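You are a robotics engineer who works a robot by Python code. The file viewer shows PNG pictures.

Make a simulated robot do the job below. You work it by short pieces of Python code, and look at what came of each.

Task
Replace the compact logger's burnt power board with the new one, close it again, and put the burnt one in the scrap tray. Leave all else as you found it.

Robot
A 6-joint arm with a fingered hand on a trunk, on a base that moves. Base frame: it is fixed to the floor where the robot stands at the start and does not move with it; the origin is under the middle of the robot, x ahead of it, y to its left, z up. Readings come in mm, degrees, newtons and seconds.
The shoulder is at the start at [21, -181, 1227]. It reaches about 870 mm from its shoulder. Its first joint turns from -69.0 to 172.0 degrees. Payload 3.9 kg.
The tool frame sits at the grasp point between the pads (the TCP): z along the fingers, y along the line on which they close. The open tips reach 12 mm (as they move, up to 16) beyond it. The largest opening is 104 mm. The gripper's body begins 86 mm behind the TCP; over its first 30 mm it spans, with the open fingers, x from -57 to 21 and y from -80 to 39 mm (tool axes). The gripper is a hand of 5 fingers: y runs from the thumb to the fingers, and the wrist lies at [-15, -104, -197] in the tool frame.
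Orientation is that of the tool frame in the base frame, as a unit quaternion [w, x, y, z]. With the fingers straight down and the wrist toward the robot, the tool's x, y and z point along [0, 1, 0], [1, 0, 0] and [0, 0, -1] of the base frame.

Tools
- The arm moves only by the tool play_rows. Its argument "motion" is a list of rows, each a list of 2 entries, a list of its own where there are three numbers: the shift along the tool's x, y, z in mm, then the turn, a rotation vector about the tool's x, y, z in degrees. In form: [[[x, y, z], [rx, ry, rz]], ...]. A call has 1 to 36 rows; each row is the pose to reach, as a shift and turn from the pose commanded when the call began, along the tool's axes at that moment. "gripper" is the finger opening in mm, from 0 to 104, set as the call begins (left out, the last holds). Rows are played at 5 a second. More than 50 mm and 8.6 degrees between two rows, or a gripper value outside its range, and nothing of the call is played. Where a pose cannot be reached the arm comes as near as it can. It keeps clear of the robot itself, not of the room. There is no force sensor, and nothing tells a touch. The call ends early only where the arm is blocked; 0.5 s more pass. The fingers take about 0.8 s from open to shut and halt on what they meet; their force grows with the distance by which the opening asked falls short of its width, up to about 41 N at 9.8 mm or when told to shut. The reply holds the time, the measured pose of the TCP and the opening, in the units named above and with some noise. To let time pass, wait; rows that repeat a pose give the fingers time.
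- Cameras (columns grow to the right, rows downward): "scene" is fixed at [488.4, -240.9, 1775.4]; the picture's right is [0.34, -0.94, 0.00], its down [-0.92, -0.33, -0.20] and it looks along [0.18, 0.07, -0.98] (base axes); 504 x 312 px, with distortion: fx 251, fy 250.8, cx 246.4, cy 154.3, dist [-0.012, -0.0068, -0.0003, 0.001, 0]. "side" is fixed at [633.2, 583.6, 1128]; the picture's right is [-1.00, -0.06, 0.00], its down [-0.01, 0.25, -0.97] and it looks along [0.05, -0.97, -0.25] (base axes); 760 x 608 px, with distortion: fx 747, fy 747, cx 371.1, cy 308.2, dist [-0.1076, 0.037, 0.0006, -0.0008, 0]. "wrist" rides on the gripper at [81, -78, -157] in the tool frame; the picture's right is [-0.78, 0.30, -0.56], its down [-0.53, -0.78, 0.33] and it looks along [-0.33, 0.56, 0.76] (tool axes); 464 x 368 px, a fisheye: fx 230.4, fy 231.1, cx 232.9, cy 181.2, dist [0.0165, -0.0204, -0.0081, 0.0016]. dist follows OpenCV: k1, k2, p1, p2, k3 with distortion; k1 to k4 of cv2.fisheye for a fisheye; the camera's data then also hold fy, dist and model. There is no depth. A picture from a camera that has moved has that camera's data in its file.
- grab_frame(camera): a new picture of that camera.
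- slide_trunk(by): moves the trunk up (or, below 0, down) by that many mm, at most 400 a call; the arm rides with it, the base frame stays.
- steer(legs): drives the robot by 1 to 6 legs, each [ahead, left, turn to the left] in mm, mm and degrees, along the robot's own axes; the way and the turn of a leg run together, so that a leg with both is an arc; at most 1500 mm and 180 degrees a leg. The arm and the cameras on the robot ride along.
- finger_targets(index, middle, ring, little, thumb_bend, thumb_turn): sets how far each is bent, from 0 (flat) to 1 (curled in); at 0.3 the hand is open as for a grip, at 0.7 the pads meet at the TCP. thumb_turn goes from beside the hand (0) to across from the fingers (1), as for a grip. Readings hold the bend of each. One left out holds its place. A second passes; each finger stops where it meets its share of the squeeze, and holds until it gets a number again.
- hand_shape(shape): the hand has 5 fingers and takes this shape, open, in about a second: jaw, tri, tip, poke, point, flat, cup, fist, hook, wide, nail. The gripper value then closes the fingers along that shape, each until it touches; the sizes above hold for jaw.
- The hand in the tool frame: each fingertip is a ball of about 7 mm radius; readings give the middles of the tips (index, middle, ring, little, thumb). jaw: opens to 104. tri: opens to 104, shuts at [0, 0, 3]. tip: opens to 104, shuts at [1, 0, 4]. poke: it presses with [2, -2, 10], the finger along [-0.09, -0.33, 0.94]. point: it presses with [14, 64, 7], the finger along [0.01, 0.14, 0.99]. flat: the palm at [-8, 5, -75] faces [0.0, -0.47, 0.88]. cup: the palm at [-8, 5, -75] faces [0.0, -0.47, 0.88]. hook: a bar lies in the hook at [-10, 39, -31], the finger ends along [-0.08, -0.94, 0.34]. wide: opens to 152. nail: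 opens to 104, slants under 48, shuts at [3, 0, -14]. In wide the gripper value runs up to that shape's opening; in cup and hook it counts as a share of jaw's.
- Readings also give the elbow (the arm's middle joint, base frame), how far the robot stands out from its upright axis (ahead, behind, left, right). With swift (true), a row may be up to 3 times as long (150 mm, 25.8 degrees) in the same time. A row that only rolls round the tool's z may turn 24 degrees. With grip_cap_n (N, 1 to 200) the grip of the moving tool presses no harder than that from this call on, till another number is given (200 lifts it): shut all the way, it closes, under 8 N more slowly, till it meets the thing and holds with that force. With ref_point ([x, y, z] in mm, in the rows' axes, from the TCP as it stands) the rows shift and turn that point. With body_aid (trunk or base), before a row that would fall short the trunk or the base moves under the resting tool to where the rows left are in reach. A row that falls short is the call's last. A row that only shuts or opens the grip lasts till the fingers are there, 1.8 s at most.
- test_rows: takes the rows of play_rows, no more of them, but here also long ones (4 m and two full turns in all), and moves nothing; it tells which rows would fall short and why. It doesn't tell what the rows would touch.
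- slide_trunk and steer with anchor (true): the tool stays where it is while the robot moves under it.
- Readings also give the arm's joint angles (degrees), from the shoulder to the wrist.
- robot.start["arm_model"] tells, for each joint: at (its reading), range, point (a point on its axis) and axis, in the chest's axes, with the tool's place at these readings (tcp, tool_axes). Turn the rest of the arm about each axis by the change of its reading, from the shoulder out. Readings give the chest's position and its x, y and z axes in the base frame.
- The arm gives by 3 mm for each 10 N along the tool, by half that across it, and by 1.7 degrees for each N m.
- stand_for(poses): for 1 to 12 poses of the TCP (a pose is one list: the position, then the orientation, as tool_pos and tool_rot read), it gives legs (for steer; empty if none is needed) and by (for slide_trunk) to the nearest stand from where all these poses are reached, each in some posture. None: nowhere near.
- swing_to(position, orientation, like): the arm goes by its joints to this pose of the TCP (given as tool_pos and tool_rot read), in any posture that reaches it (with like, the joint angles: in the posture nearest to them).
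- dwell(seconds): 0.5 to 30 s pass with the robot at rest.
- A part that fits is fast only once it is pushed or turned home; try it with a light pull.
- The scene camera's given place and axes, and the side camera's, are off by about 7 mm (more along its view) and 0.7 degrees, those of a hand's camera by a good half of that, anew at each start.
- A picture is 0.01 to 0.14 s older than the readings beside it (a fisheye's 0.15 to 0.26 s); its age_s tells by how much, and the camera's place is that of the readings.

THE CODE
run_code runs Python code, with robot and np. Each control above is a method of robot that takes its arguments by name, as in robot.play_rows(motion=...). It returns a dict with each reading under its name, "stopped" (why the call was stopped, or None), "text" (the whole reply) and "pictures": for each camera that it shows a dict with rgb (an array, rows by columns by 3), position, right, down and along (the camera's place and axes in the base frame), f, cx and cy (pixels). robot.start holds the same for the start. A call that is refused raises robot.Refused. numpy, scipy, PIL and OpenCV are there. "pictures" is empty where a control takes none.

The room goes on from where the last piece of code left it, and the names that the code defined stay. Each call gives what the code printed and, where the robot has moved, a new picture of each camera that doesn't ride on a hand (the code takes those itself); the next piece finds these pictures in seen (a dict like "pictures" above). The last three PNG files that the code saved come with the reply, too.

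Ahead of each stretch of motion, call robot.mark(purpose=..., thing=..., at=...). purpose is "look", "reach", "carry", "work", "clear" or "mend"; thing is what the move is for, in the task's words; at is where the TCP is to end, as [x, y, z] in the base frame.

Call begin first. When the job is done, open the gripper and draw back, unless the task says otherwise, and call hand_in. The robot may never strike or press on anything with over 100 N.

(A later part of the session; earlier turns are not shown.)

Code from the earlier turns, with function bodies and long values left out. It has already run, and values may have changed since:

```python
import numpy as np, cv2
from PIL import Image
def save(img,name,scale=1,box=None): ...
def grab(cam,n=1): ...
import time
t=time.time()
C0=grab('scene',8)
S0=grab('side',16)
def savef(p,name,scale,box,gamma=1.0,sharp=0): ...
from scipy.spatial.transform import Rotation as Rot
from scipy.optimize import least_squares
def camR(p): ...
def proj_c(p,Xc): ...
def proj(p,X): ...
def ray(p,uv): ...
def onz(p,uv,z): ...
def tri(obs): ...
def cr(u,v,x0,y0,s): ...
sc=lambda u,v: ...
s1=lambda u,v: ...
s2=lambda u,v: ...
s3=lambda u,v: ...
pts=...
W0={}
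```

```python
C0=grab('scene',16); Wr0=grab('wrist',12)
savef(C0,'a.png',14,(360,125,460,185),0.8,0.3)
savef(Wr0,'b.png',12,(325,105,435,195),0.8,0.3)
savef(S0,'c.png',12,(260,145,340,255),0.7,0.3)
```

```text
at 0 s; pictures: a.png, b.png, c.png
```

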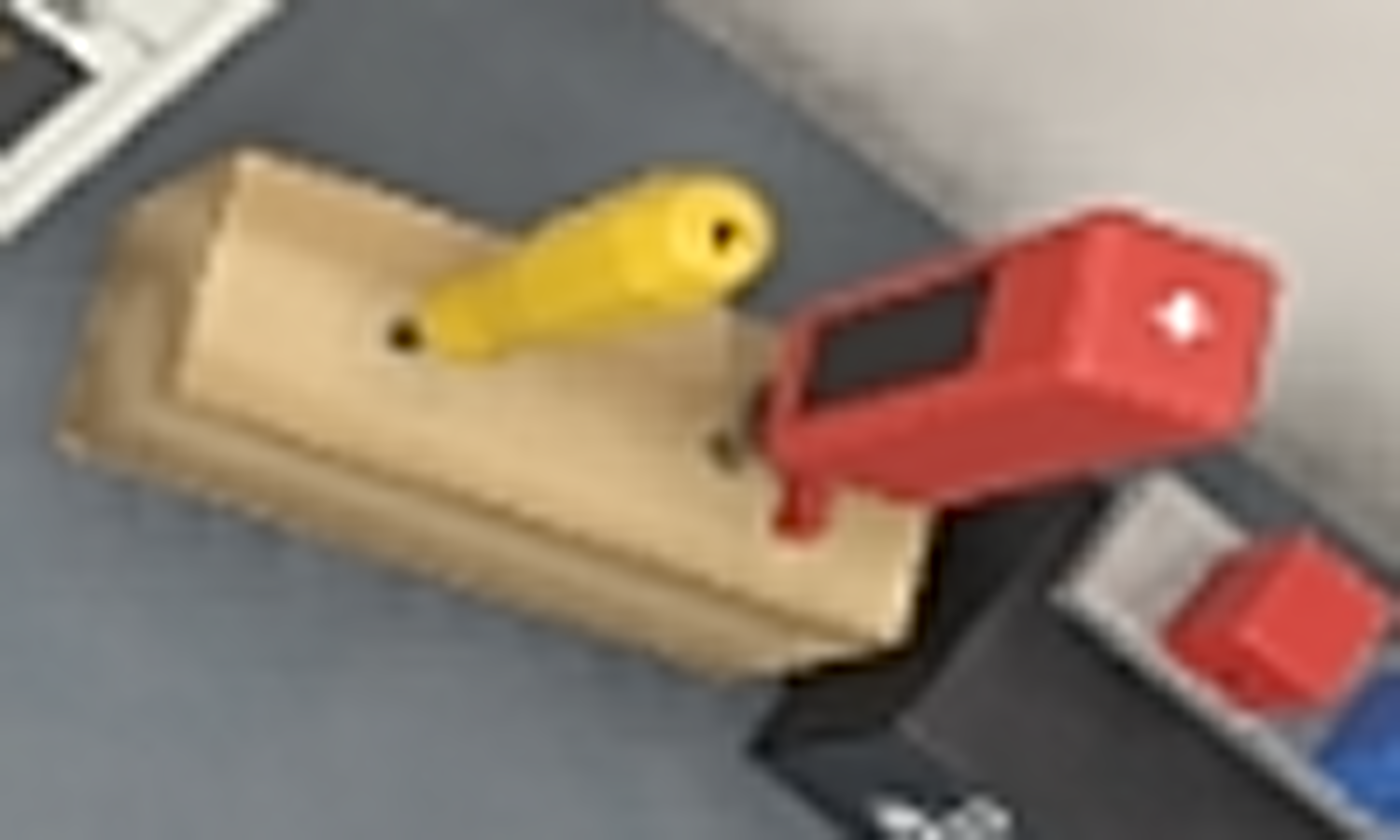

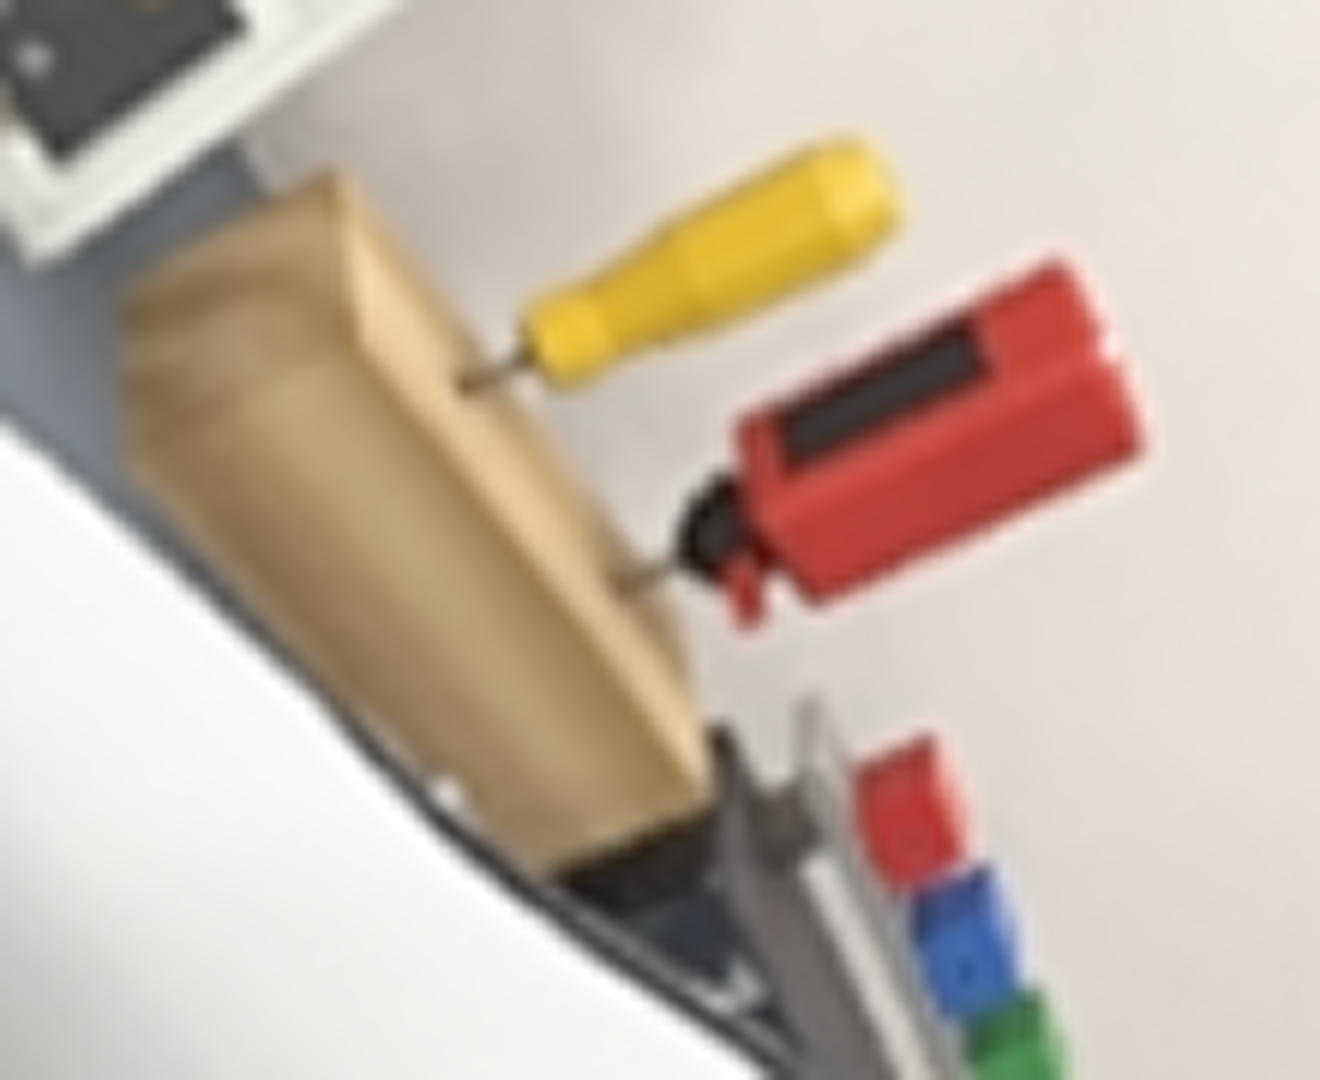

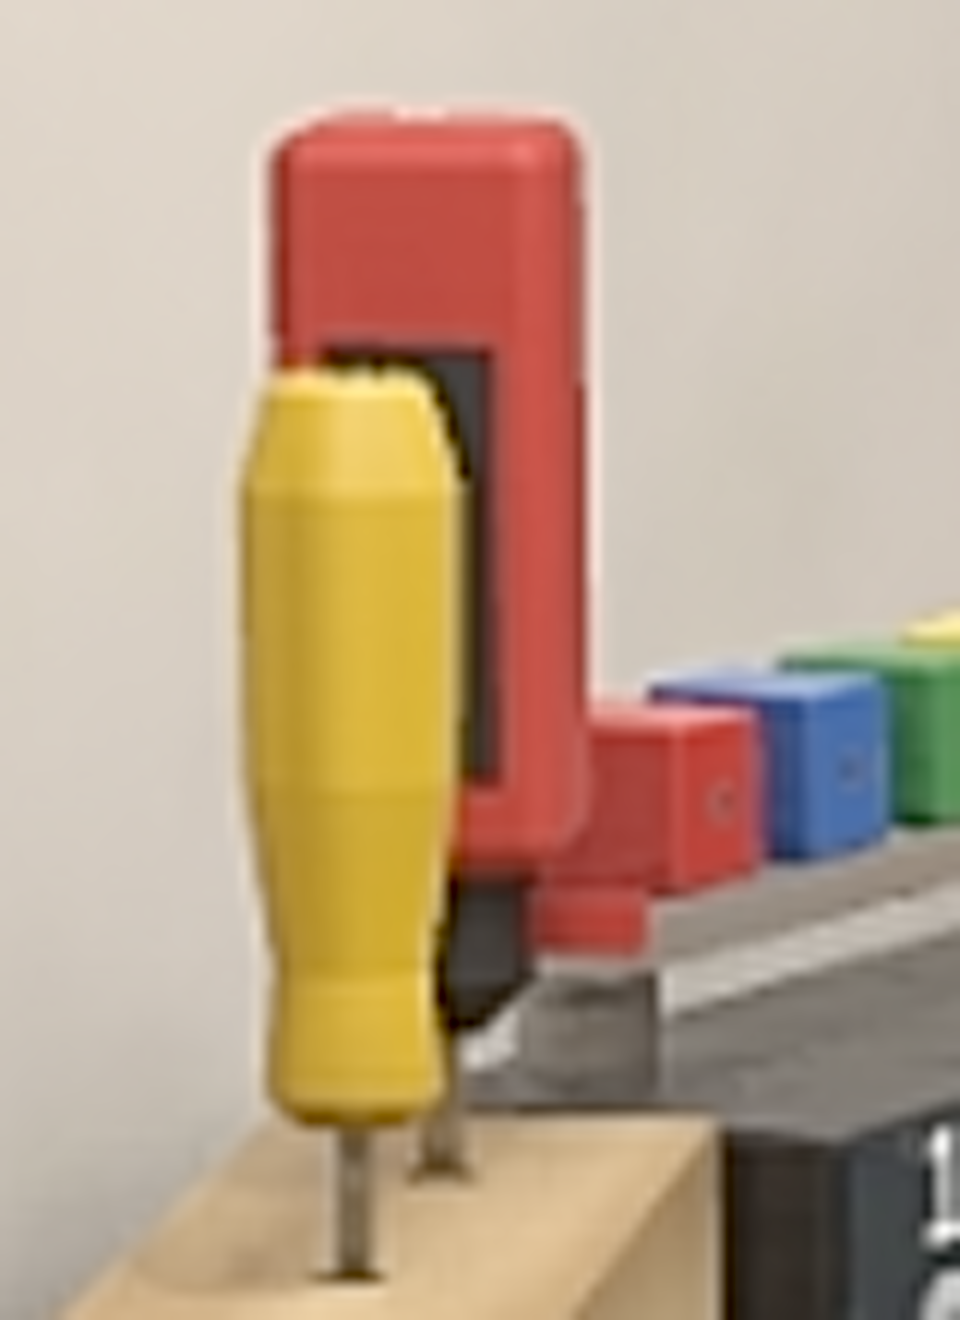

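```python
AM=robot.start['arm_model']
q0=np.array(AM['at']); JP=np.array(AM['point']); JA=np.array(AM['axis']); RNG=np.array(AM['range'])
TCP0=np.array(AM['tcp']); TA0=np.array(AM['tool_axes']).T
def fk(q):
    R=np.eye(3); t=np.zeros(3); pts=[]
    for i in range(7):
        pts.append(R@JP[i]+t)
        if i==2: continue
        Ri=Rot.from_rotvec(JA[i]/np.linalg.norm(JA[i])*np.radians(q[i]-q0[i])).as_matrix()
        t=R@(JP[i]-Ri@JP[i])+t; R=R@Ri
    return R@TCP0+t, R@TA0, pts
def Rdown(yaw):
    a=np.radians(yaw); y=np.array([np.cos(a),np.sin(a),0]); z=np.array([0,0,-1.]); return np.c_[np.cross(y,z),y,z]
def quat(R):
    q=Rot.from_matrix(R).as_quat(); return [q[3],q[0],q[1],q[2]]
def Rq(q): return Rot.from_quat([q[1],q[2],q[3],q[0]]).as_matrix()
CH0p=np.array(robot.start['chest position']); CH0R=np.array(robot.start['chest axes']).T
def chest(bx,by,h,dz=0):
    Rz=Rot.from_euler('z',h,degrees=True).as_matrix()
    return Rz@(CH0p-np.array([-3,-0.7,0]))+np.array([bx,by,dz]), Rz@CH0R
idx=[0,1,3,4,5,6]
def ik(p,R,ch,qi=None):
    cp,cR=ch; pl=cR.T@(np.array(p)-cp); Rl=cR.T@R
    qi=np.array([20,60,0,90,20,-40,50.]) if qi is None else np.array(qi,float)
    def f(x):
        q=np.zeros(7); q[idx]=x; a,b,_=fk(q)
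        return np.r_[a-pl,200*Rot.from_matrix(b@Rl.T).as_rotvec()]
    x0=np.clip(qi[idx],RNG[idx,0]+.1,RNG[idx,1]-.1)
    r=least_squares(f,x0,bounds=(RNG[idx,0],RNG[idx,1]),xtol=1e-4,ftol=1e-5)
    q=np.zeros(7); q[idx]=r.x
    return q,np.linalg.norm(r.fun)
print('tray',onz(C0,[sc(486,95),sc(394,195),sc(488,272)],855))
print('rails',onz(C0,[sc(318,358),sc(402,272),sc(385,416),sc(470,330),sc(486,499),sc(570,412),sc(560,558),sc(644,470),sc(314,514),sc(378,450),sc(360,553),sc(424,488)],843))
poses={'drvA':([842,-737,1015],-90),'drvB':([842,-737,1015],0),'drvup':([842,-737,1075],-90),'scrFR':([478,-513,1045],-38),'scrBL':([640,-435,1045],-38),'so1':([671,-110,1000],-22),
'lid':([552,-467,905],-38),'pb':([552,-467,860],-38),'lidr':([790,-340,865],-22),'new':([816,10,855],-22),'tray':([1050,-60,865],-10)}
def P7(k): return list(map(float,poses[k][0]))+quat(Rdown(poses[k][1]))
for ks in [list(poses),[k for k in poses if k!='tray'],[k for k in poses if k not in('tray','drvB')],[k for k in poses if k not in('drvA','drvB','drvup')]]:
    r=robot.stand_for(poses=[P7(k) for k in ks]); print(ks,r['text'])
```

```text
tray [[1223.16  -85.08  855.  ]
 [1079.98  -34.23  855.  ]
 [1030.49 -152.51  855.  ]]
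rails [[ 890.46  -21.79  843.  ]
 [1007.85  -68.96  843.  ]
 [ 855.11 -105.83  843.  ]
 [ 970.68 -154.9   843.  ]
 [ 807.76 -227.15  843.  ]
 [ 921.1  -276.33  843.  ]
 [ 775.82 -312.88  843.  ]
 [ 888.2  -362.73  843.  ]
 [ 736.96  -75.51  843.  ]
 [ 819.43 -111.44  843.  ]
 [ 715.42 -130.83  843.  ]
 [ 797.9  -166.85  843.  ]]
['drvA', 'drvB', 'drvup', 'scrFR', 'scrBL', 'so1', 'lid', 'pb', 'lidr', 'new', 'tray'] legs: None
by: None
['drvA', 'drvB', 'drvup', 'scrFR', 'scrBL', 'so1', 'lid', 'pb', 'lidr', 'new'] legs: None
by: None
['drvA', 'drvup', 'scrFR', 'scrBL', 'so1', 'lid', 'pb', 'lidr', 'new'] legs: None
by: None
['scrFR', 'scrBL', 'so1', 'lid', 'pb', 'lidr', 'new', 'tray'] legs: None
by: None
at 0 s; pictures: scene, side
```

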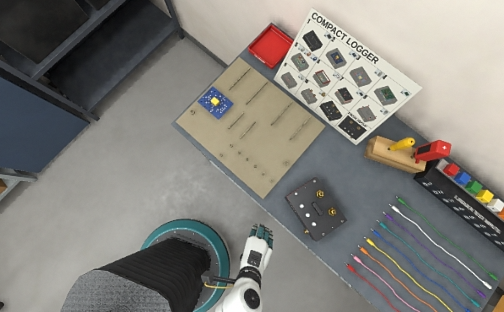

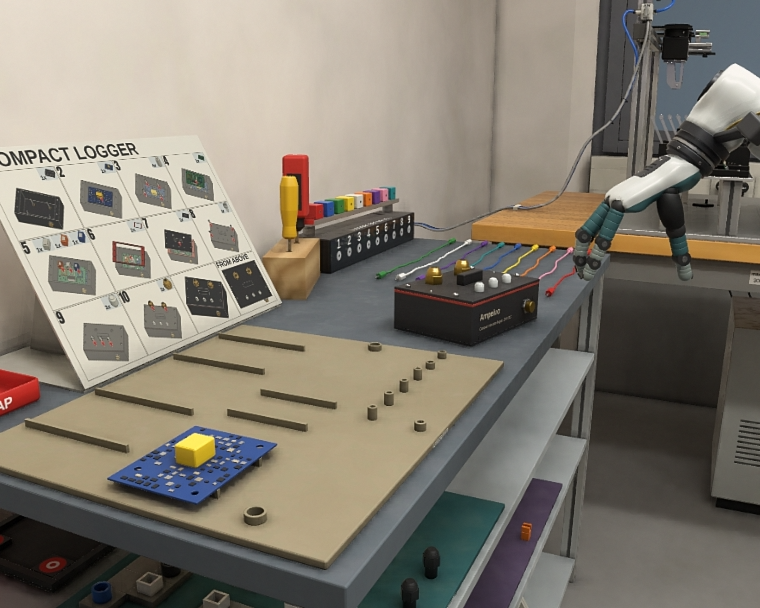

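```python
poses['tray']=([1120,-115,865],-22); poses['drvC']=([842,-737,1015],90); poses['gbr']=([767,-121,860],-22); poses['lidr']=([848,-295,865],-22)
for ks in [['drvA'],['drvB'],['drvC'],['drvA','drvup','scrFR','scrBL','so1'],['drvB','scrFR','scrBL','so1'],['scrFR','scrBL','so1','lid','pb','lidr','new','gbr'],['tray'],['tray','new'],['tray','new','pb']]:
    r=robot.stand_for(poses=[P7(k) for k in ks]); print(ks,r['text'].replace('\n',' '))
U=np.array([0.929,-0.370]); V=np.array([0.370,0.929])
def test(u,v,h,dz,ks):
    b=u*U+v*V; ch=chest(b[0],b[1],h,dz); print('stand',b,h,dz)
    for k in ks:
        q,e=ik(poses[k][0],Rdown(poses[k][1]),ch); print('  ',k,q.round(0),round(e,1))
test(260,-100,20,0,list(poses))
```

```text
['drvA'] legs: [[150.0, -375.0, 0.0], [0.0, 0.0, 30.0]] by: -100.0
['drvB'] legs: [[150.0, -375.0, 0.0], [0.0, 0.0, 15.0]] by: -100.0
['drvC'] legs: None by: None
['drvA', 'drvup', 'scrFR', 'scrBL', 'so1'] legs: None by: None
['drvB', 'scrFR', 'scrBL', 'so1'] legs: None by: None
['scrFR', 'scrBL', 'so1', 'lid', 'pb', 'lidr', 'new', 'gbr'] legs: None by: None
['tray'] legs: [[375.0, 225.0, 0.0], [0.0, 0.0, 30.0]] by: -200.0
['tray', 'new'] legs: [[375.0, 225.0, 0.0], [0.0, 0.0, 15.0]] by: -300.0
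['tray', 'new', 'pb'] legs: None by: None
stand [ 204.54 -189.1 ] 20 0
   drvA [ 56.  47.   0.  46.  -9. -96.  70.] 0.0
   drvB [ 18.  79.   0.  66.  76. -63.  -4.] 0.0
   drvup [-42. 127.   0.  63. 100. -67. 103.] 0.0
   scrFR [   4.  100.    0.  144.   90. -115.  113.] 153.6
   scrBL [   6.   77.    0.  144.   53. -115.  101.] 30.7
   so1 [  37.  -23.    0.  105.  -37. -115.   26.] 80.1
   lid [ -23.   25.    0.  144.  -18. -108.   65.] 33.4
   pb [-41.  44.   0. 144.  -8. -93.  91.] 7.5
   lidr [ 29.   3.   0.  87. -20. -85.  38.] 0.0
   new [ 56. -23.   0.  32. -42. -73.  66.] 33.8
   tray [ 72.  -3.   0.   3. -43. -32.  71.] 121.8
   drvC [ -39.  116.    0.   45.  164.  -72. -117.] 90.7
   gbr [ 28. -23.   0.  83. -46. -82.  42.] 10.9
at 0 s; pictures: scene, side
```

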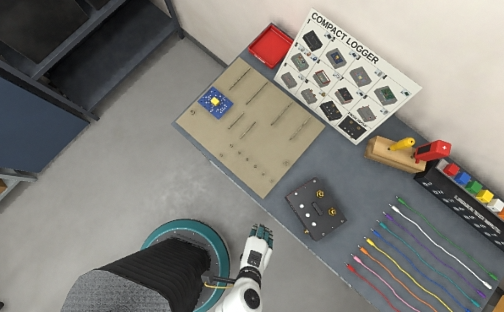

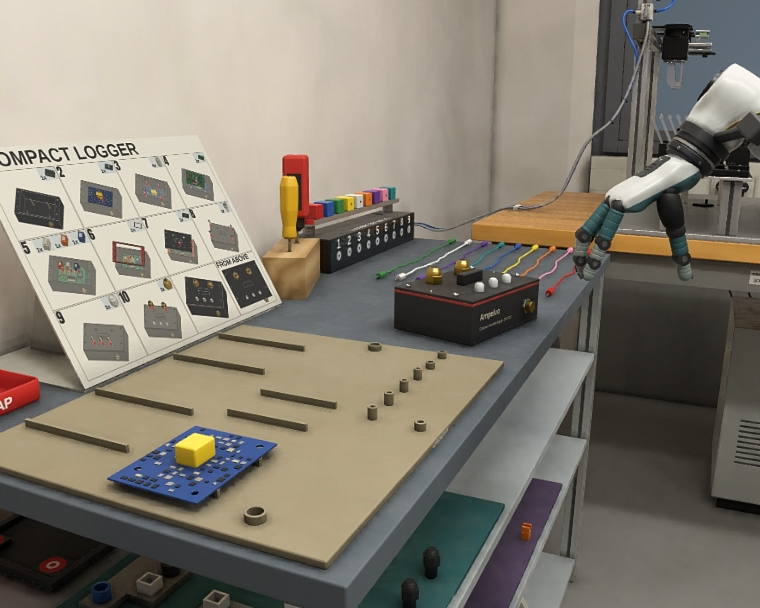

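```python
JAn=np.array([a/np.linalg.norm(a) if np.linalg.norm(a)>0 else a for a in JA])
def rodr(a,th):
    K=np.array([[0,-a[2],a[1]],[a[2],0,-a[0]],[-a[1],a[0],0]])
    return np.eye(3)+np.sin(th)[:,None,None]*K+(1-np.cos(th))[:,None,None]*(K@K)
def fkb(X):
    n=len(X); R=np.tile(np.eye(3),(n,1,1)); t=np.zeros((n,3)); P=[];A=[]
    for j,i in enumerate(idx):
        P.append(R@JP[i]+t); A.append(R@JAn[i])
        Ri=rodr(JAn[i],np.radians(X[:,j]-q0[i]))
        t=np.einsum('nij,nj->ni',R,JP[i]-Ri@JP[i])+t; R=R@Ri
    return R@TCP0+t,R@TA0,np.stack(P,1),np.stack(A,1)
def ikb(pl,Rl,X0=None,it=40):
    n=len(pl); X=np.tile([0,60,100,30,-70,60.],(n,1)) if X0 is None else np.array(X0,float)*np.ones((n,1))
    for k in range(it):
        p,R,P,A=fkb(X)
        e=np.c_[pl-p,200*Rot.from_matrix(Rl@R.transpose(0,2,1)).as_rotvec()]
        J=np.concatenate([np.cross(A,p[:,None]-P),200*A],2).transpose(0,2,1)
        d=np.linalg.solve(J.transpose(0,2,1)@J+ (400 if k<it-10 else 10)*np.eye(6),np.einsum('nij,ni->nj',J,e)[...,None])[...,0]
        d=np.degrees(d); d*=np.minimum(1,20/np.maximum(np.abs(d).max(1),1e-9))[:,None]
        X=np.clip(X+d,RNG[idx,0],RNG[idx,1])
    p,R,P,A=fkb(X)
    e=np.linalg.norm(np.c_[pl-p,200*Rot.from_matrix(Rl@R.transpose(0,2,1)).as_rotvec()],axis=1)
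    m=np.minimum(X-RNG[idx,0],RNG[idx,1]-X); m[:,2]=np.minimum(X[:,2]-15,144-X[:,2])
    return X,np.where(e<1,m.min(1),-e),P
import itertools
st=[(u,v,h,dz) for u in (150,200,235,265) for v in (-300,-225,-150,-75,0,75,150) for h in (-35,-20,-5,10,25,40) for dz in (0,60,120)]
chs=[chest(*(u*U+v*V),h,dz) for u,v,h,dz in st]
CP=np.array([c[0] for c in chs]); CR=np.array([c[1] for c in chs])
def marg(p,R):
    pl=np.einsum('nji,nj->ni',CR,np.array(p,float)-CP); Rl=CR.transpose(0,2,1)@R
    return ikb(pl,Rl)[1]
t=time.time()
M={}
yaws=[-90,-60,-30,0,30,60]
for k in ['drvA','drvup','scrFR','scrBL','so1']:
    M[k]=np.array([marg(poses[k][0],Rdown(y)) for y in yaws])
for k in ['lid','pb','lidr','gbr','new']: M[k]=marg(poses[k][0],Rdown(poses[k][1]))
print(time.time()-t)
for nm,d in (('A',np.minimum(M['drvA'][0],M['drvup'][0])),('B',np.minimum(M['drvA'][3],M['drvup'][3]))):
  sc_=np.min([d,M['scrFR'].max(0),M['scrBL'].max(0),M['so1'].max(0)],0)
  for i in np.argsort(-sc_)[:6]:
    print(nm,st[i],round(sc_[i],1),round(d[i]),[(k,M[k][:,i].round(0)) for k in ('scrFR','scrBL','so1')],[(k,round(M[k][i])) for k in ['lid','pb','lidr','gbr','new']])
sc_=np.min([M['scrFR'].max(0),M['scrBL'].max(0),M['so1'].max(0)]+[M[k] for k in ['lid','pb','lidr','gbr']],0)
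for i in np.argsort(-sc_)[:10]:
    print(st[i],round(sc_[i],1),[(k,M[k][:,i].round(0)) for k in ('scrFR','scrBL','so1')],[(k,round(M[k][i])) for k in ['lid','pb','lidr','gbr','new']])
```

```text
10.09435248374939
A (235, -300, 25, 120) -15.2 -15 [('scrFR', array([ -89.,    1., -143.,  -94., -105., -116.])), ('scrBL', array([-69.,   2.,  11.,  13.,  17.,  22.])), ('so1', array([-102.,  -91., -107., -105.,  -59.,    2.]))] [('lid', 13), ('pb', 15), ('lidr', -23), ('gbr', -103), ('new', -322)]
A (265, -300, 25, 120) -26.7 15 [('scrFR', array([ -64.,  -19., -185., -159., -133., -111.])), ('scrBL', array([-72.,   2.,  11.,  12.,  13.,  16.])), ('so1', array([-117., -116., -152., -154., -111.,  -27.]))] [('lid', 7), ('pb', 9), ('lidr', -5), ('gbr', -43), ('new', -471)]
A (200, -300, 25, 120) -49.6 -50 [('scrFR', array([-107.,  -25.,  -94.,  -74., -111., -131.])), ('scrBL', array([-59.,   2.,  11.,  15.,  23.,  29.])), ('so1', array([-95., -59., -57., -50.,  -2.,   6.]))] [('lid', 20), ('pb', 20), ('lidr', -46), ('gbr', -351), ('new', -627)]
A (200, -225, 25, 60) -51.4 -33 [('scrFR', array([ -51., -148.,  -97., -166., -182., -142.])), ('scrBL', array([-114.,  -55.,  -22.,   11.,  -48.,  -18.])), ('so1', array([ -5., -46., -69., -56.,   0.,   9.]))] [('lid', 15), ('pb', 23), ('lidr', 23), ('gbr', 8), ('new', -343)]
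A (200, -225, 25, 0) -55.8 -25 [('scrFR', array([ -56., -119., -140., -153., -133., -134.])), ('scrBL', array([-136.,  -88.,  -74.,    6.,  -39.,  -21.])), ('so1', array([-38., -51., -76., -64.,  -2.,   9.]))] [('lid', 2), ('pb', 12), ('lidr', 25), ('gbr', 6), ('new', -89)]
A (235, -75, 10, 120) -57.2 -43 [('scrFR', array([ -57.,  -73., -113., -152., -192., -162.])), ('scrBL', array([-56.,   0.,   9.,  -4., -77., -12.])), ('so1', array([-155., -207., -239., -216., -118.,   -9.]))] [('lid', 18), ('pb', 26), ('lidr', 20), ('gbr', -16), ('new', -248)]
B (235, -300, 25, 120) 1.3 44 [('scrFR', array([ -89.,    1., -143.,  -94., -105., -116.])), ('scrBL', array([-69.,   2.,  11.,  13.,  17.,  22.])), ('so1', array([-102.,  -91., -107., -105.,  -59.,    2.]))] [('lid', 13), ('pb', 15), ('lidr', -23), ('gbr', -103), ('new', -322)]
B (200, -300, 25, 120) -25.0 27 [('scrFR', array([-107.,  -25.,  -94.,  -74., -111., -131.])), ('scrBL', array([-59.,   2.,  11.,  15.,  23.,  29.])), ('so1', array([-95., -59., -57., -50.,  -2.,   6.]))] [('lid', 20), ('pb', 20), ('lidr', -46), ('gbr', -351), ('new', -627)]
B (265, -300, 25, 120) -26.7 46 [('scrFR', array([ -64.,  -19., -185., -159., -133., -111.])), ('scrBL', array([-72.,   2.,  11.,  12.,  13.,  16.])), ('so1', array([-117., -116., -152., -154., -111.,  -27.]))] [('lid', 7), ('pb', 9), ('lidr', -5), ('gbr', -43), ('new', -471)]
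B (200, -225, 25, 60) -51.4 32 [('scrFR', array([ -51., -148.,  -97., -166., -182., -142.])), ('scrBL', array([-114.,  -55.,  -22.,   11.,  -48.,  -18.])), ('so1', array([ -5., -46., -69., -56.,   0.,   9.]))] [('lid', 15), ('pb', 23), ('lidr', 23), ('gbr', 8), ('new', -343)]
B (200, -225, 25, 0) -55.8 32 [('scrFR', array([ -56., -119., -140., -153., -133., -134.])), ('scrBL', array([-136.,  -88.,  -74.,    6.,  -39.,  -21.])), ('so1', array([-38., -51., -76., -64.,  -2.,   9.]))] [('lid', 2), ('pb', 12), ('lidr', 25), ('gbr', 6), ('new', -89)]
B (200, -150, 10, 120) -56.2 -49 [('scrFR', array([ -93.,  -66.,  -56., -117., -173., -107.])), ('scrBL', array([-27.,   7.,  12.,  17.,  22.,  26.])), ('so1', array([-135., -182., -206., -190., -115.,  -18.]))] [('lid', 27), ('pb', 27), ('lidr', -32), ('gbr', 0), ('new', -462)]
(150, 150, -5, 120) 6.5 [('scrFR', array([ -68., -158., -221., -175.,  -83.,   19.])), ('scrBL', array([ 7., 19., 35., 43., 37., 12.])), ('so1', array([-35., -53., -26.,   7.,  16.,   8.]))] [('lid', 44), ('pb', 52), ('lidr', 6), ('gbr', 10), ('new', -1)]
(150, -225, 25, 0) -8.4 [('scrFR', array([  -8., -169., -129., -134., -123., -132.])), ('scrBL', array([-114.,  -68.,  -42.,    8.,   -5.,   31.])), ('so1', array([-18.,   1.,  -2.,   2.,   8.,  15.]))] [('lid', 4), ('pb', 13), ('lidr', 8), ('gbr', 10), ('new', -113)]
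(150, 75, -5, 60) -14.1 [('scrFR', array([ -14., -114., -162., -156., -110.,  -55.])), ('scrBL', array([-2.,  7., 15., 28., 26.,  8.])), ('so1', array([-116., -152., -146.,  -75.,    3.,    1.]))] [('lid', 31), ('pb', 37), ('lidr', 20), ('gbr', 2), ('new', -86)]
(150, 75, -5, 120) -14.2 [('scrFR', array([   3.,  -91., -169., -160.,  -96.,  -29.])), ('scrBL', array([ 6., 15., 24., 35., 32., 13.])), ('so1', array([-104., -133., -123.,  -57.,    5.,    9.]))] [('lid', 39), ('pb', 47), ('lidr', -14), ('gbr', 4), ('new', -153)]
(150, -75, 10, 60) -19.8 [('scrFR', array([ -20., -108.,  -81., -168., -165., -145.])), ('scrBL', array([-56., -11.,   6.,  22.,  28., -93.])), ('so1', array([ -56.,  -94., -106.,  -68.,    2.,   10.]))] [('lid', 21), ('pb', 28), ('lidr', 18), ('gbr', 5), ('new', -113)]
(150, -150, 10, 60) -28.7 [('scrFR', array([-134.,  -29.,  -43., -105., -133.,  -93.])), ('scrBL', array([-40.,   2.,   7.,  12.,  21.,  16.])), ('so1', array([ -81., -125., -144., -120.,  -45.,    4.]))] [('lid', 22), ('pb', 31), ('lidr', -24), ('gbr', -3), ('new', -203)]
(150, 150, -5, 60) -30.4 [('scrFR', array([-102., -159., -195., -170., -115.,  -30.])), ('scrBL', array([ 1., 10., 28., 40., 32.,  7.])), ('so1', array([-46., -69., -42.,   5.,   6.,   0.]))] [('lid', 35), ('pb', 42), ('lidr', 29), ('gbr', 9), ('new', -37)]
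(150, 0, -5, 120) -32.9 [('scrFR', array([ -36.,   13.,  -98., -145.,  -74.,   -7.])), ('scrBL', array([ 7., 16., 20., 25., 25., 12.])), ('so1', array([-161., -198., -205., -154.,  -58.,    3.]))] [('lid', 39), ('pb', 40), ('lidr', -33), ('gbr', -8), ('new', -375)]
(150, 75, -5, 0) -34.0 [('scrFR', array([ -34., -131., -134., -142., -124.,  -62.])), ('scrBL', array([-30.,  -3.,   7.,  20.,  19.,   2.])), ('so1', array([-119., -159., -156.,  -84.,    2.,  -36.]))] [('lid', 24), ('pb', 29), ('lidr', 22), ('gbr', -4), ('new', -120)]
(150, -150, 10, 0) -38.3 [('scrFR', array([-163.,  -38.,  -65.,  -92., -105.,  -97.])), ('scrBL', array([-65., -21.,  -8.,   2.,  13.,  10.])), ('so1', array([ -86., -131., -153., -129.,  -53.,    4.]))] [('lid', 11), ('pb', 19), ('lidr', -1), ('gbr', 1), ('new', -124)]
at 0 s; pictures: none, as the robot has not moved
```

```python
st=[(u,v,h,dz) for u in (0,40,80,120,160) for v in (-200,-150,-100,-50,0,50,100,150,200,250) for h in (-35,-20,-10,0,10,25,40) for dz in (0,60,110)]
chs=[chest(*(u*U+v*V),h,dz) for u,v,h,dz in st]
CP=np.array([c[0] for c in chs]); CR=np.array([c[1] for c in chs])
M={}
yaws=[-60,-38,-15,10,35,60]
for k in ['scrFR','scrBL','so1']:
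    M[k]=np.array([marg(poses[k][0],Rdown(y)) for y in yaws])
for k in ['lid','pb','lidr','gbr','new']: M[k]=marg(poses[k][0],Rdown(poses[k][1]))
for nm,sc_ in (('scr',np.min([M['scrFR'],M['scrBL'],M['so1']],0).max(0)),('all',np.min([np.min([M['scrFR'],M['scrBL'],M['so1']],0).max(0)]+[M[k] for k in ['lid','pb','lidr','gbr']],0)),('parts',np.min([M[k] for k in ['lid','pb','lidr','gbr']],0)),('parts+new',np.min([M[k] for k in ['lid','pb','lidr','gbr','new']],0))):
  for i in np.argsort(-sc_)[:7]:
    print(nm,st[i],round(sc_[i],1),[(k,M[k][:,i].round(0)) for k in ('scrFR','scrBL','so1')],[(k,round(M[k][i])) for k in ['lid','pb','lidr','gbr','new']])
```

```text
scr (0, 150, 0, 110) 26.1 [('scrFR', array([ 43., -29., -29.,  55.,  24., -77.])), ('scrBL', array([  37.,   41.,   43.,   26.,  -55., -107.])), ('so1', array([15., 17., 22., 29., 28., 20.]))] [('lid', 51), ('pb', 41), ('lidr', -115), ('gbr', -21), ('new', -62)]
scr (0, 150, 0, 60) 25.0 [('scrFR', array([ -3., -57., -53.,  54.,  20., -52.])), ('scrBL', array([  31.,   35.,   37.,   30.,  -47., -100.])), ('so1', array([15., 17., 22., 25., 21., 15.]))] [('lid', 52), ('pb', 52), ('lidr', -99), ('gbr', 10), ('new', -41)]
scr (40, 100, 0, 110) 24.8 [('scrFR', array([ -30., -103., -128.,  -58.,   50.,   14.])), ('scrBL', array([ 27.,  33.,  37.,  36.,  27., -33.])), ('so1', array([ 7.,  9., 13., 19., 25., 18.]))] [('lid', 53), ('pb', 58), ('lidr', -85), ('gbr', 7), ('new', -188)]
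scr (0, 250, 0, 60) 24.0 [('scrFR', array([ -13.,  -27.,   47.,  -30., -131., -134.])), ('scrBL', array([  31.,   35.,   24.,  -48., -114., -152.])), ('so1', array([18., 22., 24., 26., 23., 13.]))] [('lid', 42), ('pb', 33), ('lidr', -102), ('gbr', 29), ('new', -10)]
scr (0, 250, 0, 110) 23.9 [('scrFR', array([  57.,  -17.,   44.,  -37., -142., -149.])), ('scrBL', array([  27.,   31.,   18.,  -61., -126., -160.])), ('so1', array([24., 29., 32., 33., 28., 18.]))] [('lid', 31), ('pb', 12), ('lidr', -118), ('gbr', 11), ('new', -32)]
scr (80, 250, -10, 110) 23.9 [('scrFR', array([ 51., -35.,  61.,  40., -26., -80.])), ('scrBL', array([ 34.,  39.,  40.,  34., -42., -95.])), ('so1', array([ 9., 13., 20., 24., 19., 10.]))] [('lid', 54), ('pb', 45), ('lidr', -69), ('gbr', 19), ('new', 7)]
scr (80, 200, 0, 110) 23.4 [('scrFR', array([-185., -227., -124.,  -58.,   32.,   -6.])), ('scrBL', array([ 28.,  40.,  49.,  44.,  26., -57.])), ('so1', array([15., 18., 25., 25., 23., 16.]))] [('lid', 58), ('pb', 61), ('lidr', -43), ('gbr', 24), ('new', 12)]
all (160, 250, -10, 110) 9.5 [('scrFR', array([-178., -203., -131.,  -46.,   36.,    2.])), ('scrBL', array([26., 38., 47., 41., 23.,  9.])), ('so1', array([ 2.,  6., 14., 18., 15.,  8.]))] [('lid', 54), ('pb', 62), ('lidr', 10), ('gbr', 16), ('new', 1)]
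all (160, 250, -10, 60) 8.8 [('scrFR', array([-174., -197., -152.,  -80.,   37.,  -12.])), ('scrBL', array([19., 32., 42., 36., 18.,  2.])), ('so1', array([ 0.,  4., 13.,  9.,  9.,  3.]))] [('lid', 47), ('pb', 53), ('lidr', 28), ('gbr', 15), ('new', -11)]
all (160, 200, -10, 110) 4.5 [('scrFR', array([-143., -200., -151.,  -62.,  -22.,   14.])), ('scrBL', array([21., 31., 41., 39., 25.,  7.])), ('so1', array([-58., -36.,   3.,  13.,  12.,   4.]))] [('lid', 48), ('pb', 55), ('lidr', 10), ('gbr', 10), ('new', -31)]
all (160, 150, -10, 110) 3.5 [('scrFR', array([-113., -173., -167.,  -99.,  -29.,   26.])), ('scrBL', array([17., 25., 34., 36., 25.,  8.])), ('so1', array([-123., -111.,  -62.,    2.,   12.,    4.]))] [('lid', 43), ('pb', 51), ('lidr', 5), ('gbr', 5), ('new', -70)]
all (120, 250, -10, 0) 3.0 [('scrFR', array([-111., -140., -110.,  -32.,    9.,  -40.])), ('scrBL', array([ 15.,  22.,  26.,  21.,  10., -35.])), ('so1', array([  5.,   9.,   6.,   3.,   3., -12.]))] [('lid', 50), ('pb', 54), ('lidr', 11), ('gbr', 17), ('new', 1)]
all (120, 150, -10, 0) 0.0 [('scrFR', array([ -63., -106., -109.,  -72.,   39.,    0.])), ('scrBL', array([ 9., 13., 18., 18., 10., -7.])), ('so1', array([-91., -79., -31.,   6.,   0., -29.]))] [('lid', 38), ('pb', 43), ('lidr', 7), ('gbr', 5), ('new', -82)]
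all (120, 200, -10, 0) 0.0 [('scrFR', array([ -95., -132., -110.,  -60.,   23.,  -40.])), ('scrBL', array([12., 17., 22., 21., 10., -2.])), ('so1', array([-29.,  -6.,   6.,   3.,   0., -25.]))] [('lid', 43), ('pb', 48), ('lidr', 12), ('gbr', 10), ('new', -39)]
parts (160, 250, -10, 60) 15.2 [('scrFR', array([-174., -197., -152.,  -80.,   37.,  -12.])), ('scrBL', array([19., 32., 42., 36., 18.,  2.])), ('so1', array([ 0.,  4., 13.,  9.,  9.,  3.]))] [('lid', 47), ('pb', 53), ('lidr', 28), ('gbr', 15), ('new', -11)]
parts (160, -150, 25, 110) 14.8 [('scrFR', array([ -96., -109., -141., -173., -242., -203.])), ('scrBL', array([ -30.,    6.,  -27., -122., -113.,  -57.])), ('so1', array([ 3.,  2.,  3.,  7., 14., 21.]))] [('lid', 22), ('pb', 30), ('lidr', 16), ('gbr', 15), ('new', -322)]
parts (160, -150, 25, 60) 12.6 [('scrFR', array([-146., -135., -148., -188., -215., -185.])), ('scrBL', array([ -72.,   -5.,  -43., -113., -111.,  -71.])), ('so1', array([ 2.,  1.,  2.,  6., 14., 14.]))] [('lid', 13), ('pb', 21), ('lidr', 31), ('gbr', 14), ('new', -54)]
parts (160, -200, 25, 60) 11.3 [('scrFR', array([ -90., -100., -136., -178., -165., -164.])), ('scrBL', array([-52., -20.,   9., -29., -52., -22.])), ('so1', array([ 1., -4.,  0.,  3., 10., 17.]))] [('lid', 16), ('pb', 25), ('lidr', 11), ('gbr', 12), ('new', -335)]
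parts (120, 100, 0, 60) 11.1 [('scrFR', array([-159., -184., -201., -168., -111.,  -74.])), ('scrBL', array([ 9., 20., 36., 43., 31., 10.])), ('so1', array([-30., -21.,   2.,  11.,  10.,   4.]))] [('lid', 35), ('pb', 41), ('lidr', 14), ('gbr', 11), ('new', 1)]
parts (120, 250, -10, 0) 10.6 [('scrFR', array([-111., -140., -110.,  -32.,    9.,  -40.])), ('scrBL', array([ 15.,  22.,  26.,  21.,  10., -35.])), ('so1', array([  5.,   9.,   6.,   3.,   3., -12.]))] [('lid', 50), ('pb', 54), ('lidr', 11), ('gbr', 17), ('new', 1)]
parts (120, 200, -10, 0) 10.3 [('scrFR', array([ -95., -132., -110.,  -60.,   23.,  -40.])), ('scrBL', array([12., 17., 22., 21., 10., -2.])), ('so1', array([-29.,  -6.,   6.,   3.,   0., -25.]))] [('lid', 43), ('pb', 48), ('lidr', 12), ('gbr', 10), ('new', -39)]
parts+new (120, 100, 0, 60) 1.4 [('scrFR', array([-159., -184., -201., -168., -111.,  -74.])), ('scrBL', array([ 9., 20., 36., 43., 31., 10.])), ('so1', array([-30., -21.,   2.,  11.,  10.,   4.]))] [('lid', 35), ('pb', 41), ('lidr', 14), ('gbr', 11), ('new', 1)]
parts+new (160, 250, -10, 110) 1.2 [('scrFR', array([-178., -203., -131.,  -46.,   36.,    2.])), ('scrBL', array([26., 38., 47., 41., 23.,  9.])), ('so1', array([ 2.,  6., 14., 18., 15.,  8.]))] [('lid', 54), ('pb', 62), ('lidr', 10), ('gbr', 16), ('new', 1)]
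parts+new (120, 250, -10, 0) 0.9 [('scrFR', array([-111., -140., -110.,  -32.,    9.,  -40.])), ('scrBL', array([ 15.,  22.,  26.,  21.,  10., -35.])), ('so1', array([  5.,   9.,   6.,   3.,   3., -12.]))] [('lid', 50), ('pb', 54), ('lidr', 11), ('gbr', 17), ('new', 1)]
parts+new (160, 100, 0, 110) -3.0 [('scrFR', array([-180., -219., -242., -159., -106., -103.])), ('scrBL', array([ 12.,  27.,  30.,  -6., -45.,  23.])), ('so1', array([-72., -66., -26.,   6.,  14.,   7.]))] [('lid', 35), ('pb', 42), ('lidr', 26), ('gbr', 9), ('new', -3)]
parts+new (120, 200, 0, 110) -4.3 [('scrFR', array([-220., -267., -248., -112.,  -31.,   22.])), ('scrBL', array([27., 45., -7., 11., 34., 10.])), ('so1', array([11., 14., 22., 22., 22., 16.]))] [('lid', 38), ('pb', 50), ('lidr', -4), ('gbr', 22), ('new', 9)]
parts+new (120, 250, 0, 110) -6.5 [('scrFR', array([-245., -281., -115.,  -67.,    0.,  -39.])), ('scrBL', array([ 35., -10., -34.,  59.,  28., -27.])), ('so1', array([15., 19., 22., 24., 28., 22.]))] [('lid', 31), ('pb', 48), ('lidr', -6), ('gbr', 29), ('new', 13)]
parts+new (120, 50, 10, 110) -10.7 [('scrFR', array([-180., -239., -232., -258., -160., -142.])), ('scrBL', array([ 12.,  30., -70., -81., -26.,  37.])), ('so1', array([ 4.,  5.,  9., 18., 20., 15.]))] [('lid', -11), ('pb', 40), ('lidr', 12), ('gbr', 17), ('new', -3)]
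at 0 s; pictures: none, as the robot has not moved
```

```python
rng=np.random.default_rng(0)
def sols(p,R,ch,n=40):
    cp,cR=ch; pl=np.tile(cR.T@(np.array(p,float)-cp),(n,1)); Rl=np.tile(cR.T@R,(n,1,1))
    X0=rng.uniform(RNG[idx,0]*.8,RNG[idx,1]*.8,(n,6))
    X,m,P=ikb(pl,Rl,X0,60); out=[]
    for x,mm,pp in zip(X,m,P):
        if mm>-1 and not any(np.abs(x-o[0]).max()<3 for o in out): out.append((x,mm,cR@pp[2]+cp))
    return out
def show(u,v,h,dz,lst):
    b=u*U+v*V; ch=chest(b[0],b[1],h,dz); print('stand',(u,v,h,dz),b)
    for k,y in lst:
        print('  ',k,y,[(tuple(int(a) for a in x),int(m),int(e[2])) for x,m,e in sols(poses[k][0],Rdown(y),ch)])
L=[(k,y) for k in ('scrFR','scrBL','so1') for y in (-38,-10,20)]+[('lid',-38),('pb',-38),('lidr',-22),('gbr',-22),('new',-22)]
show(0,0,0,100,L); show(60,200,0,100,L); show(140,220,-10,80,L)
show(265,-300,10,60,[('drvA',-90),('drvup',-90),('drvA',0)]); show(265,-200,25,60,[('drvA',-90),('drvup',-90),('drvA',0)])
```

```text
stand (0, 0, 0, 100) [0. 0.]
   scrFR -38 [((15, 67, 89, -135, 73, -141), 28, 1209), ((13, 51, 103, 26, -84, 45), 30, 1129), ((-36, 121, 85, -99, 28, -111), 25, 1444), ((-34, 109, 107, 44, -41, 96), 31, 1399)]
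   scrFR -10 [((5, 66, 102, 53, -63, 24), 41, 1196), ((-27, 101, 103, 60, -28, 50), 38, 1370)]
   scrFR 20 [((19, 64, 66, -94, 68, 134), 37, 1200), ((14, 65, 91, 78, -67, -19), 47, 1201), ((-40, 107, 75, -13, 29, 105), 25, 1380)]
   scrBL -38 [((49, 17, 64, -5, -80, 28), 34, 1133)]
   scrBL -10 [((48, 23, 67, 17, -78, 0), 36, 1138), ((-62, 142, 66, 12, 10, 139), 3, 1410), ((49, 36, 56, -148, 71, 169), 2, 1167)]
   scrBL 20 [((58, 36, 35, -132, 72, 128), 20, 1203), ((55, 27, 55, 38, -81, -33), 33, 1176)]
   so1 -38 [((49, -8, 66, 150, 84, -142), 13, 1124), ((50, -19, 50, -41, -76, 50), 3, 1141)]
   so1 -10 [((46, -15, 63, -22, -72, 17), 7, 1119)]
   so1 20 [((48, 4, 61, -163, 73, 157), 0, 1119), ((48, -9, 66, 2, -76, -14), 13, 1120)]
   lid -38 [((25, 23, 75, 1, -68, 34), 46, 1059), ((25, 39, 70, -160, 64, -151), 3, 1102)]
   pb -38 [((24, 21, 67, 0, -60, 35), 44, 1054), ((25, 36, 64, -163, 57, -152), 0, 1092)]
   lidr -22 []
   gbr -22 []
   new -22 []
stand (60, 200, 0, 100) [129.74 163.6 ]
   scrFR -38 []
   scrFR -10 []
   scrFR 20 [((-17, 84, 43, -40, 63, 96), 28, 1288)]
   scrBL -38 [((27, 48, 81, 27, -77, 29), 37, 1143), ((-45, 118, 86, 61, -22, 86), 20, 1412), ((-48, 120, 63, -59, 20, -153), 17, 1409), ((29, 60, 66, -137, 68, -162), 9, 1197)]
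   scrBL -10 [((27, 55, 76, 52, -70, -1), 44, 1169), ((-51, 114, 64, -6, 20, 128), 14, 1384), ((31, 61, 54, -115, 64, 156), 15, 1201)]
   scrBL 20 [((49, 55, 29, -111, 77, 110), 14, 1222), ((43, 52, 57, 65, -81, -44), 33, 1196), ((-66, 120, 49, 24, 47, 84), 0, 1360)]
   so1 -38 [((27, -3, 97, -24, -91, 30), 19, 1039)]
   so1 -10 [((25, 28, 99, -157, 85, -166), 5, 1071), ((24, 5, 104, 0, -90, 9), 24, 1033)]
   so1 20 [((26, 33, 89, -134, 78, 160), 11, 1087), ((25, 16, 104, 28, -90, -12), 24, 1047)]
   lid -38 [((1, 65, 62, -123, 42, -161), 10, 1187), ((0, 55, 80, 33, -50, 39), 63, 1139)]
   pb -38 [((3, 48, 72, 29, -47, 34), 57, 1109), ((5, 58, 55, -126, 38, -168), 3, 1155)]
   lidr -22 []
   gbr -22 [((36, 1, 56, -13, -56, 25), 24, 1068)]
   new -22 [((50, -10, 27, -32, -45, 44), 12, 1130), ((48, 0, 40, 164, 52, -152), 0, 1119)]
stand (140, 220, -10, 80) [211.46 152.58]
   scrFR -38 []
   scrFR -10 []
   scrFR 20 []
   scrBL -38 [((27, 43, 95, 26, -85, 27), 29, 1099), ((-39, 121, 99, 52, -26, 91), 25, 1415), ((28, 57, 80, -137, 75, -161), 10, 1162), ((-41, 126, 77, -73, 20, -141), 20, 1426)]
   scrBL -10 [((26, 51, 91, 51, -77, 1), 37, 1130), ((-43, 116, 76, -22, 18, 138), 22, 1391), ((-39, 124, 93, 105, -9, 19), 22, 1428), ((29, 58, 69, -116, 70, 161), 10, 1167)]
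   scrBL 20 [((37, 50, 77, 68, -86, -36), 28, 1150), ((40, 53, 51, -108, 82, 120), 32, 1171), ((-52, 121, 66, 11, 39, 86), 13, 1380)]
   so1 -38 [((22, -21, 108, -37, -91, 15), 1, 1027)]
   so1 -10 [((21, -12, 115, -11, -96, -5), 10, 1011)]
   so1 20 [((23, 0, 115, 18, -102, -20), 12, 1009), ((24, 24, 103, -138, 89, 160), 11, 1038)]
   lid -38 [((-2, 54, 93, 32, -56, 38), 50, 1112), ((0, 66, 76, -125, 46, -158), 13, 1171), ((-59, 109, 87, 2, -14, 131), 6, 1333), ((-59, 125, 77, -134, 6, -76), 6, 1370)]
   pb -38 [((0, 47, 87, 28, -53, 33), 56, 1080), ((1, 59, 71, -129, 43, -163), 8, 1136)]
   lidr -22 []
   gbr -22 [((26, -10, 75, -19, -64, 15), 12, 1022)]
   new -22 [((32, -11, 68, 159, 64, -162), 4, 1042)]
stand (265, -300, 10, 60) [ 135.19 -376.75]
   drvA -90 []
   drvup -90 [((80, 22, 27, 148, 96, -107), 12, 1252)]
   drvA 0 [((52, 39, 50, -145, 69, 164), 7, 1145), ((51, 28, 63, 22, -77, -3), 37, 1116), ((-63, 139, 61, 12, 15, 135), 2, 1362)]
stand (265, -200, 25, 60) [ 172.19 -283.85]
   drvA -90 [((45, 43, 53, -6, -100, 81), 14, 1131), ((-56, 129, 69, 101, -58, 121), 9, 1370), ((-60, 127, 43, -64, 61, -85), 5, 1349)]
   drvup -90 [((51, 44, 54, -9, -105, 76), 9, 1155), ((-46, 127, 71, 99, -65, 118), 19, 1398), ((-50, 126, 44, -69, 68, -88), 15, 1380)]
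   drvA 0 [((-24, 93, 55, -57, 34, 159), 12, 1293), ((0, 81, 53, -86, 47, 164), 7, 1239)]
at 0 s; pictures: none, as the robot has not moved
```

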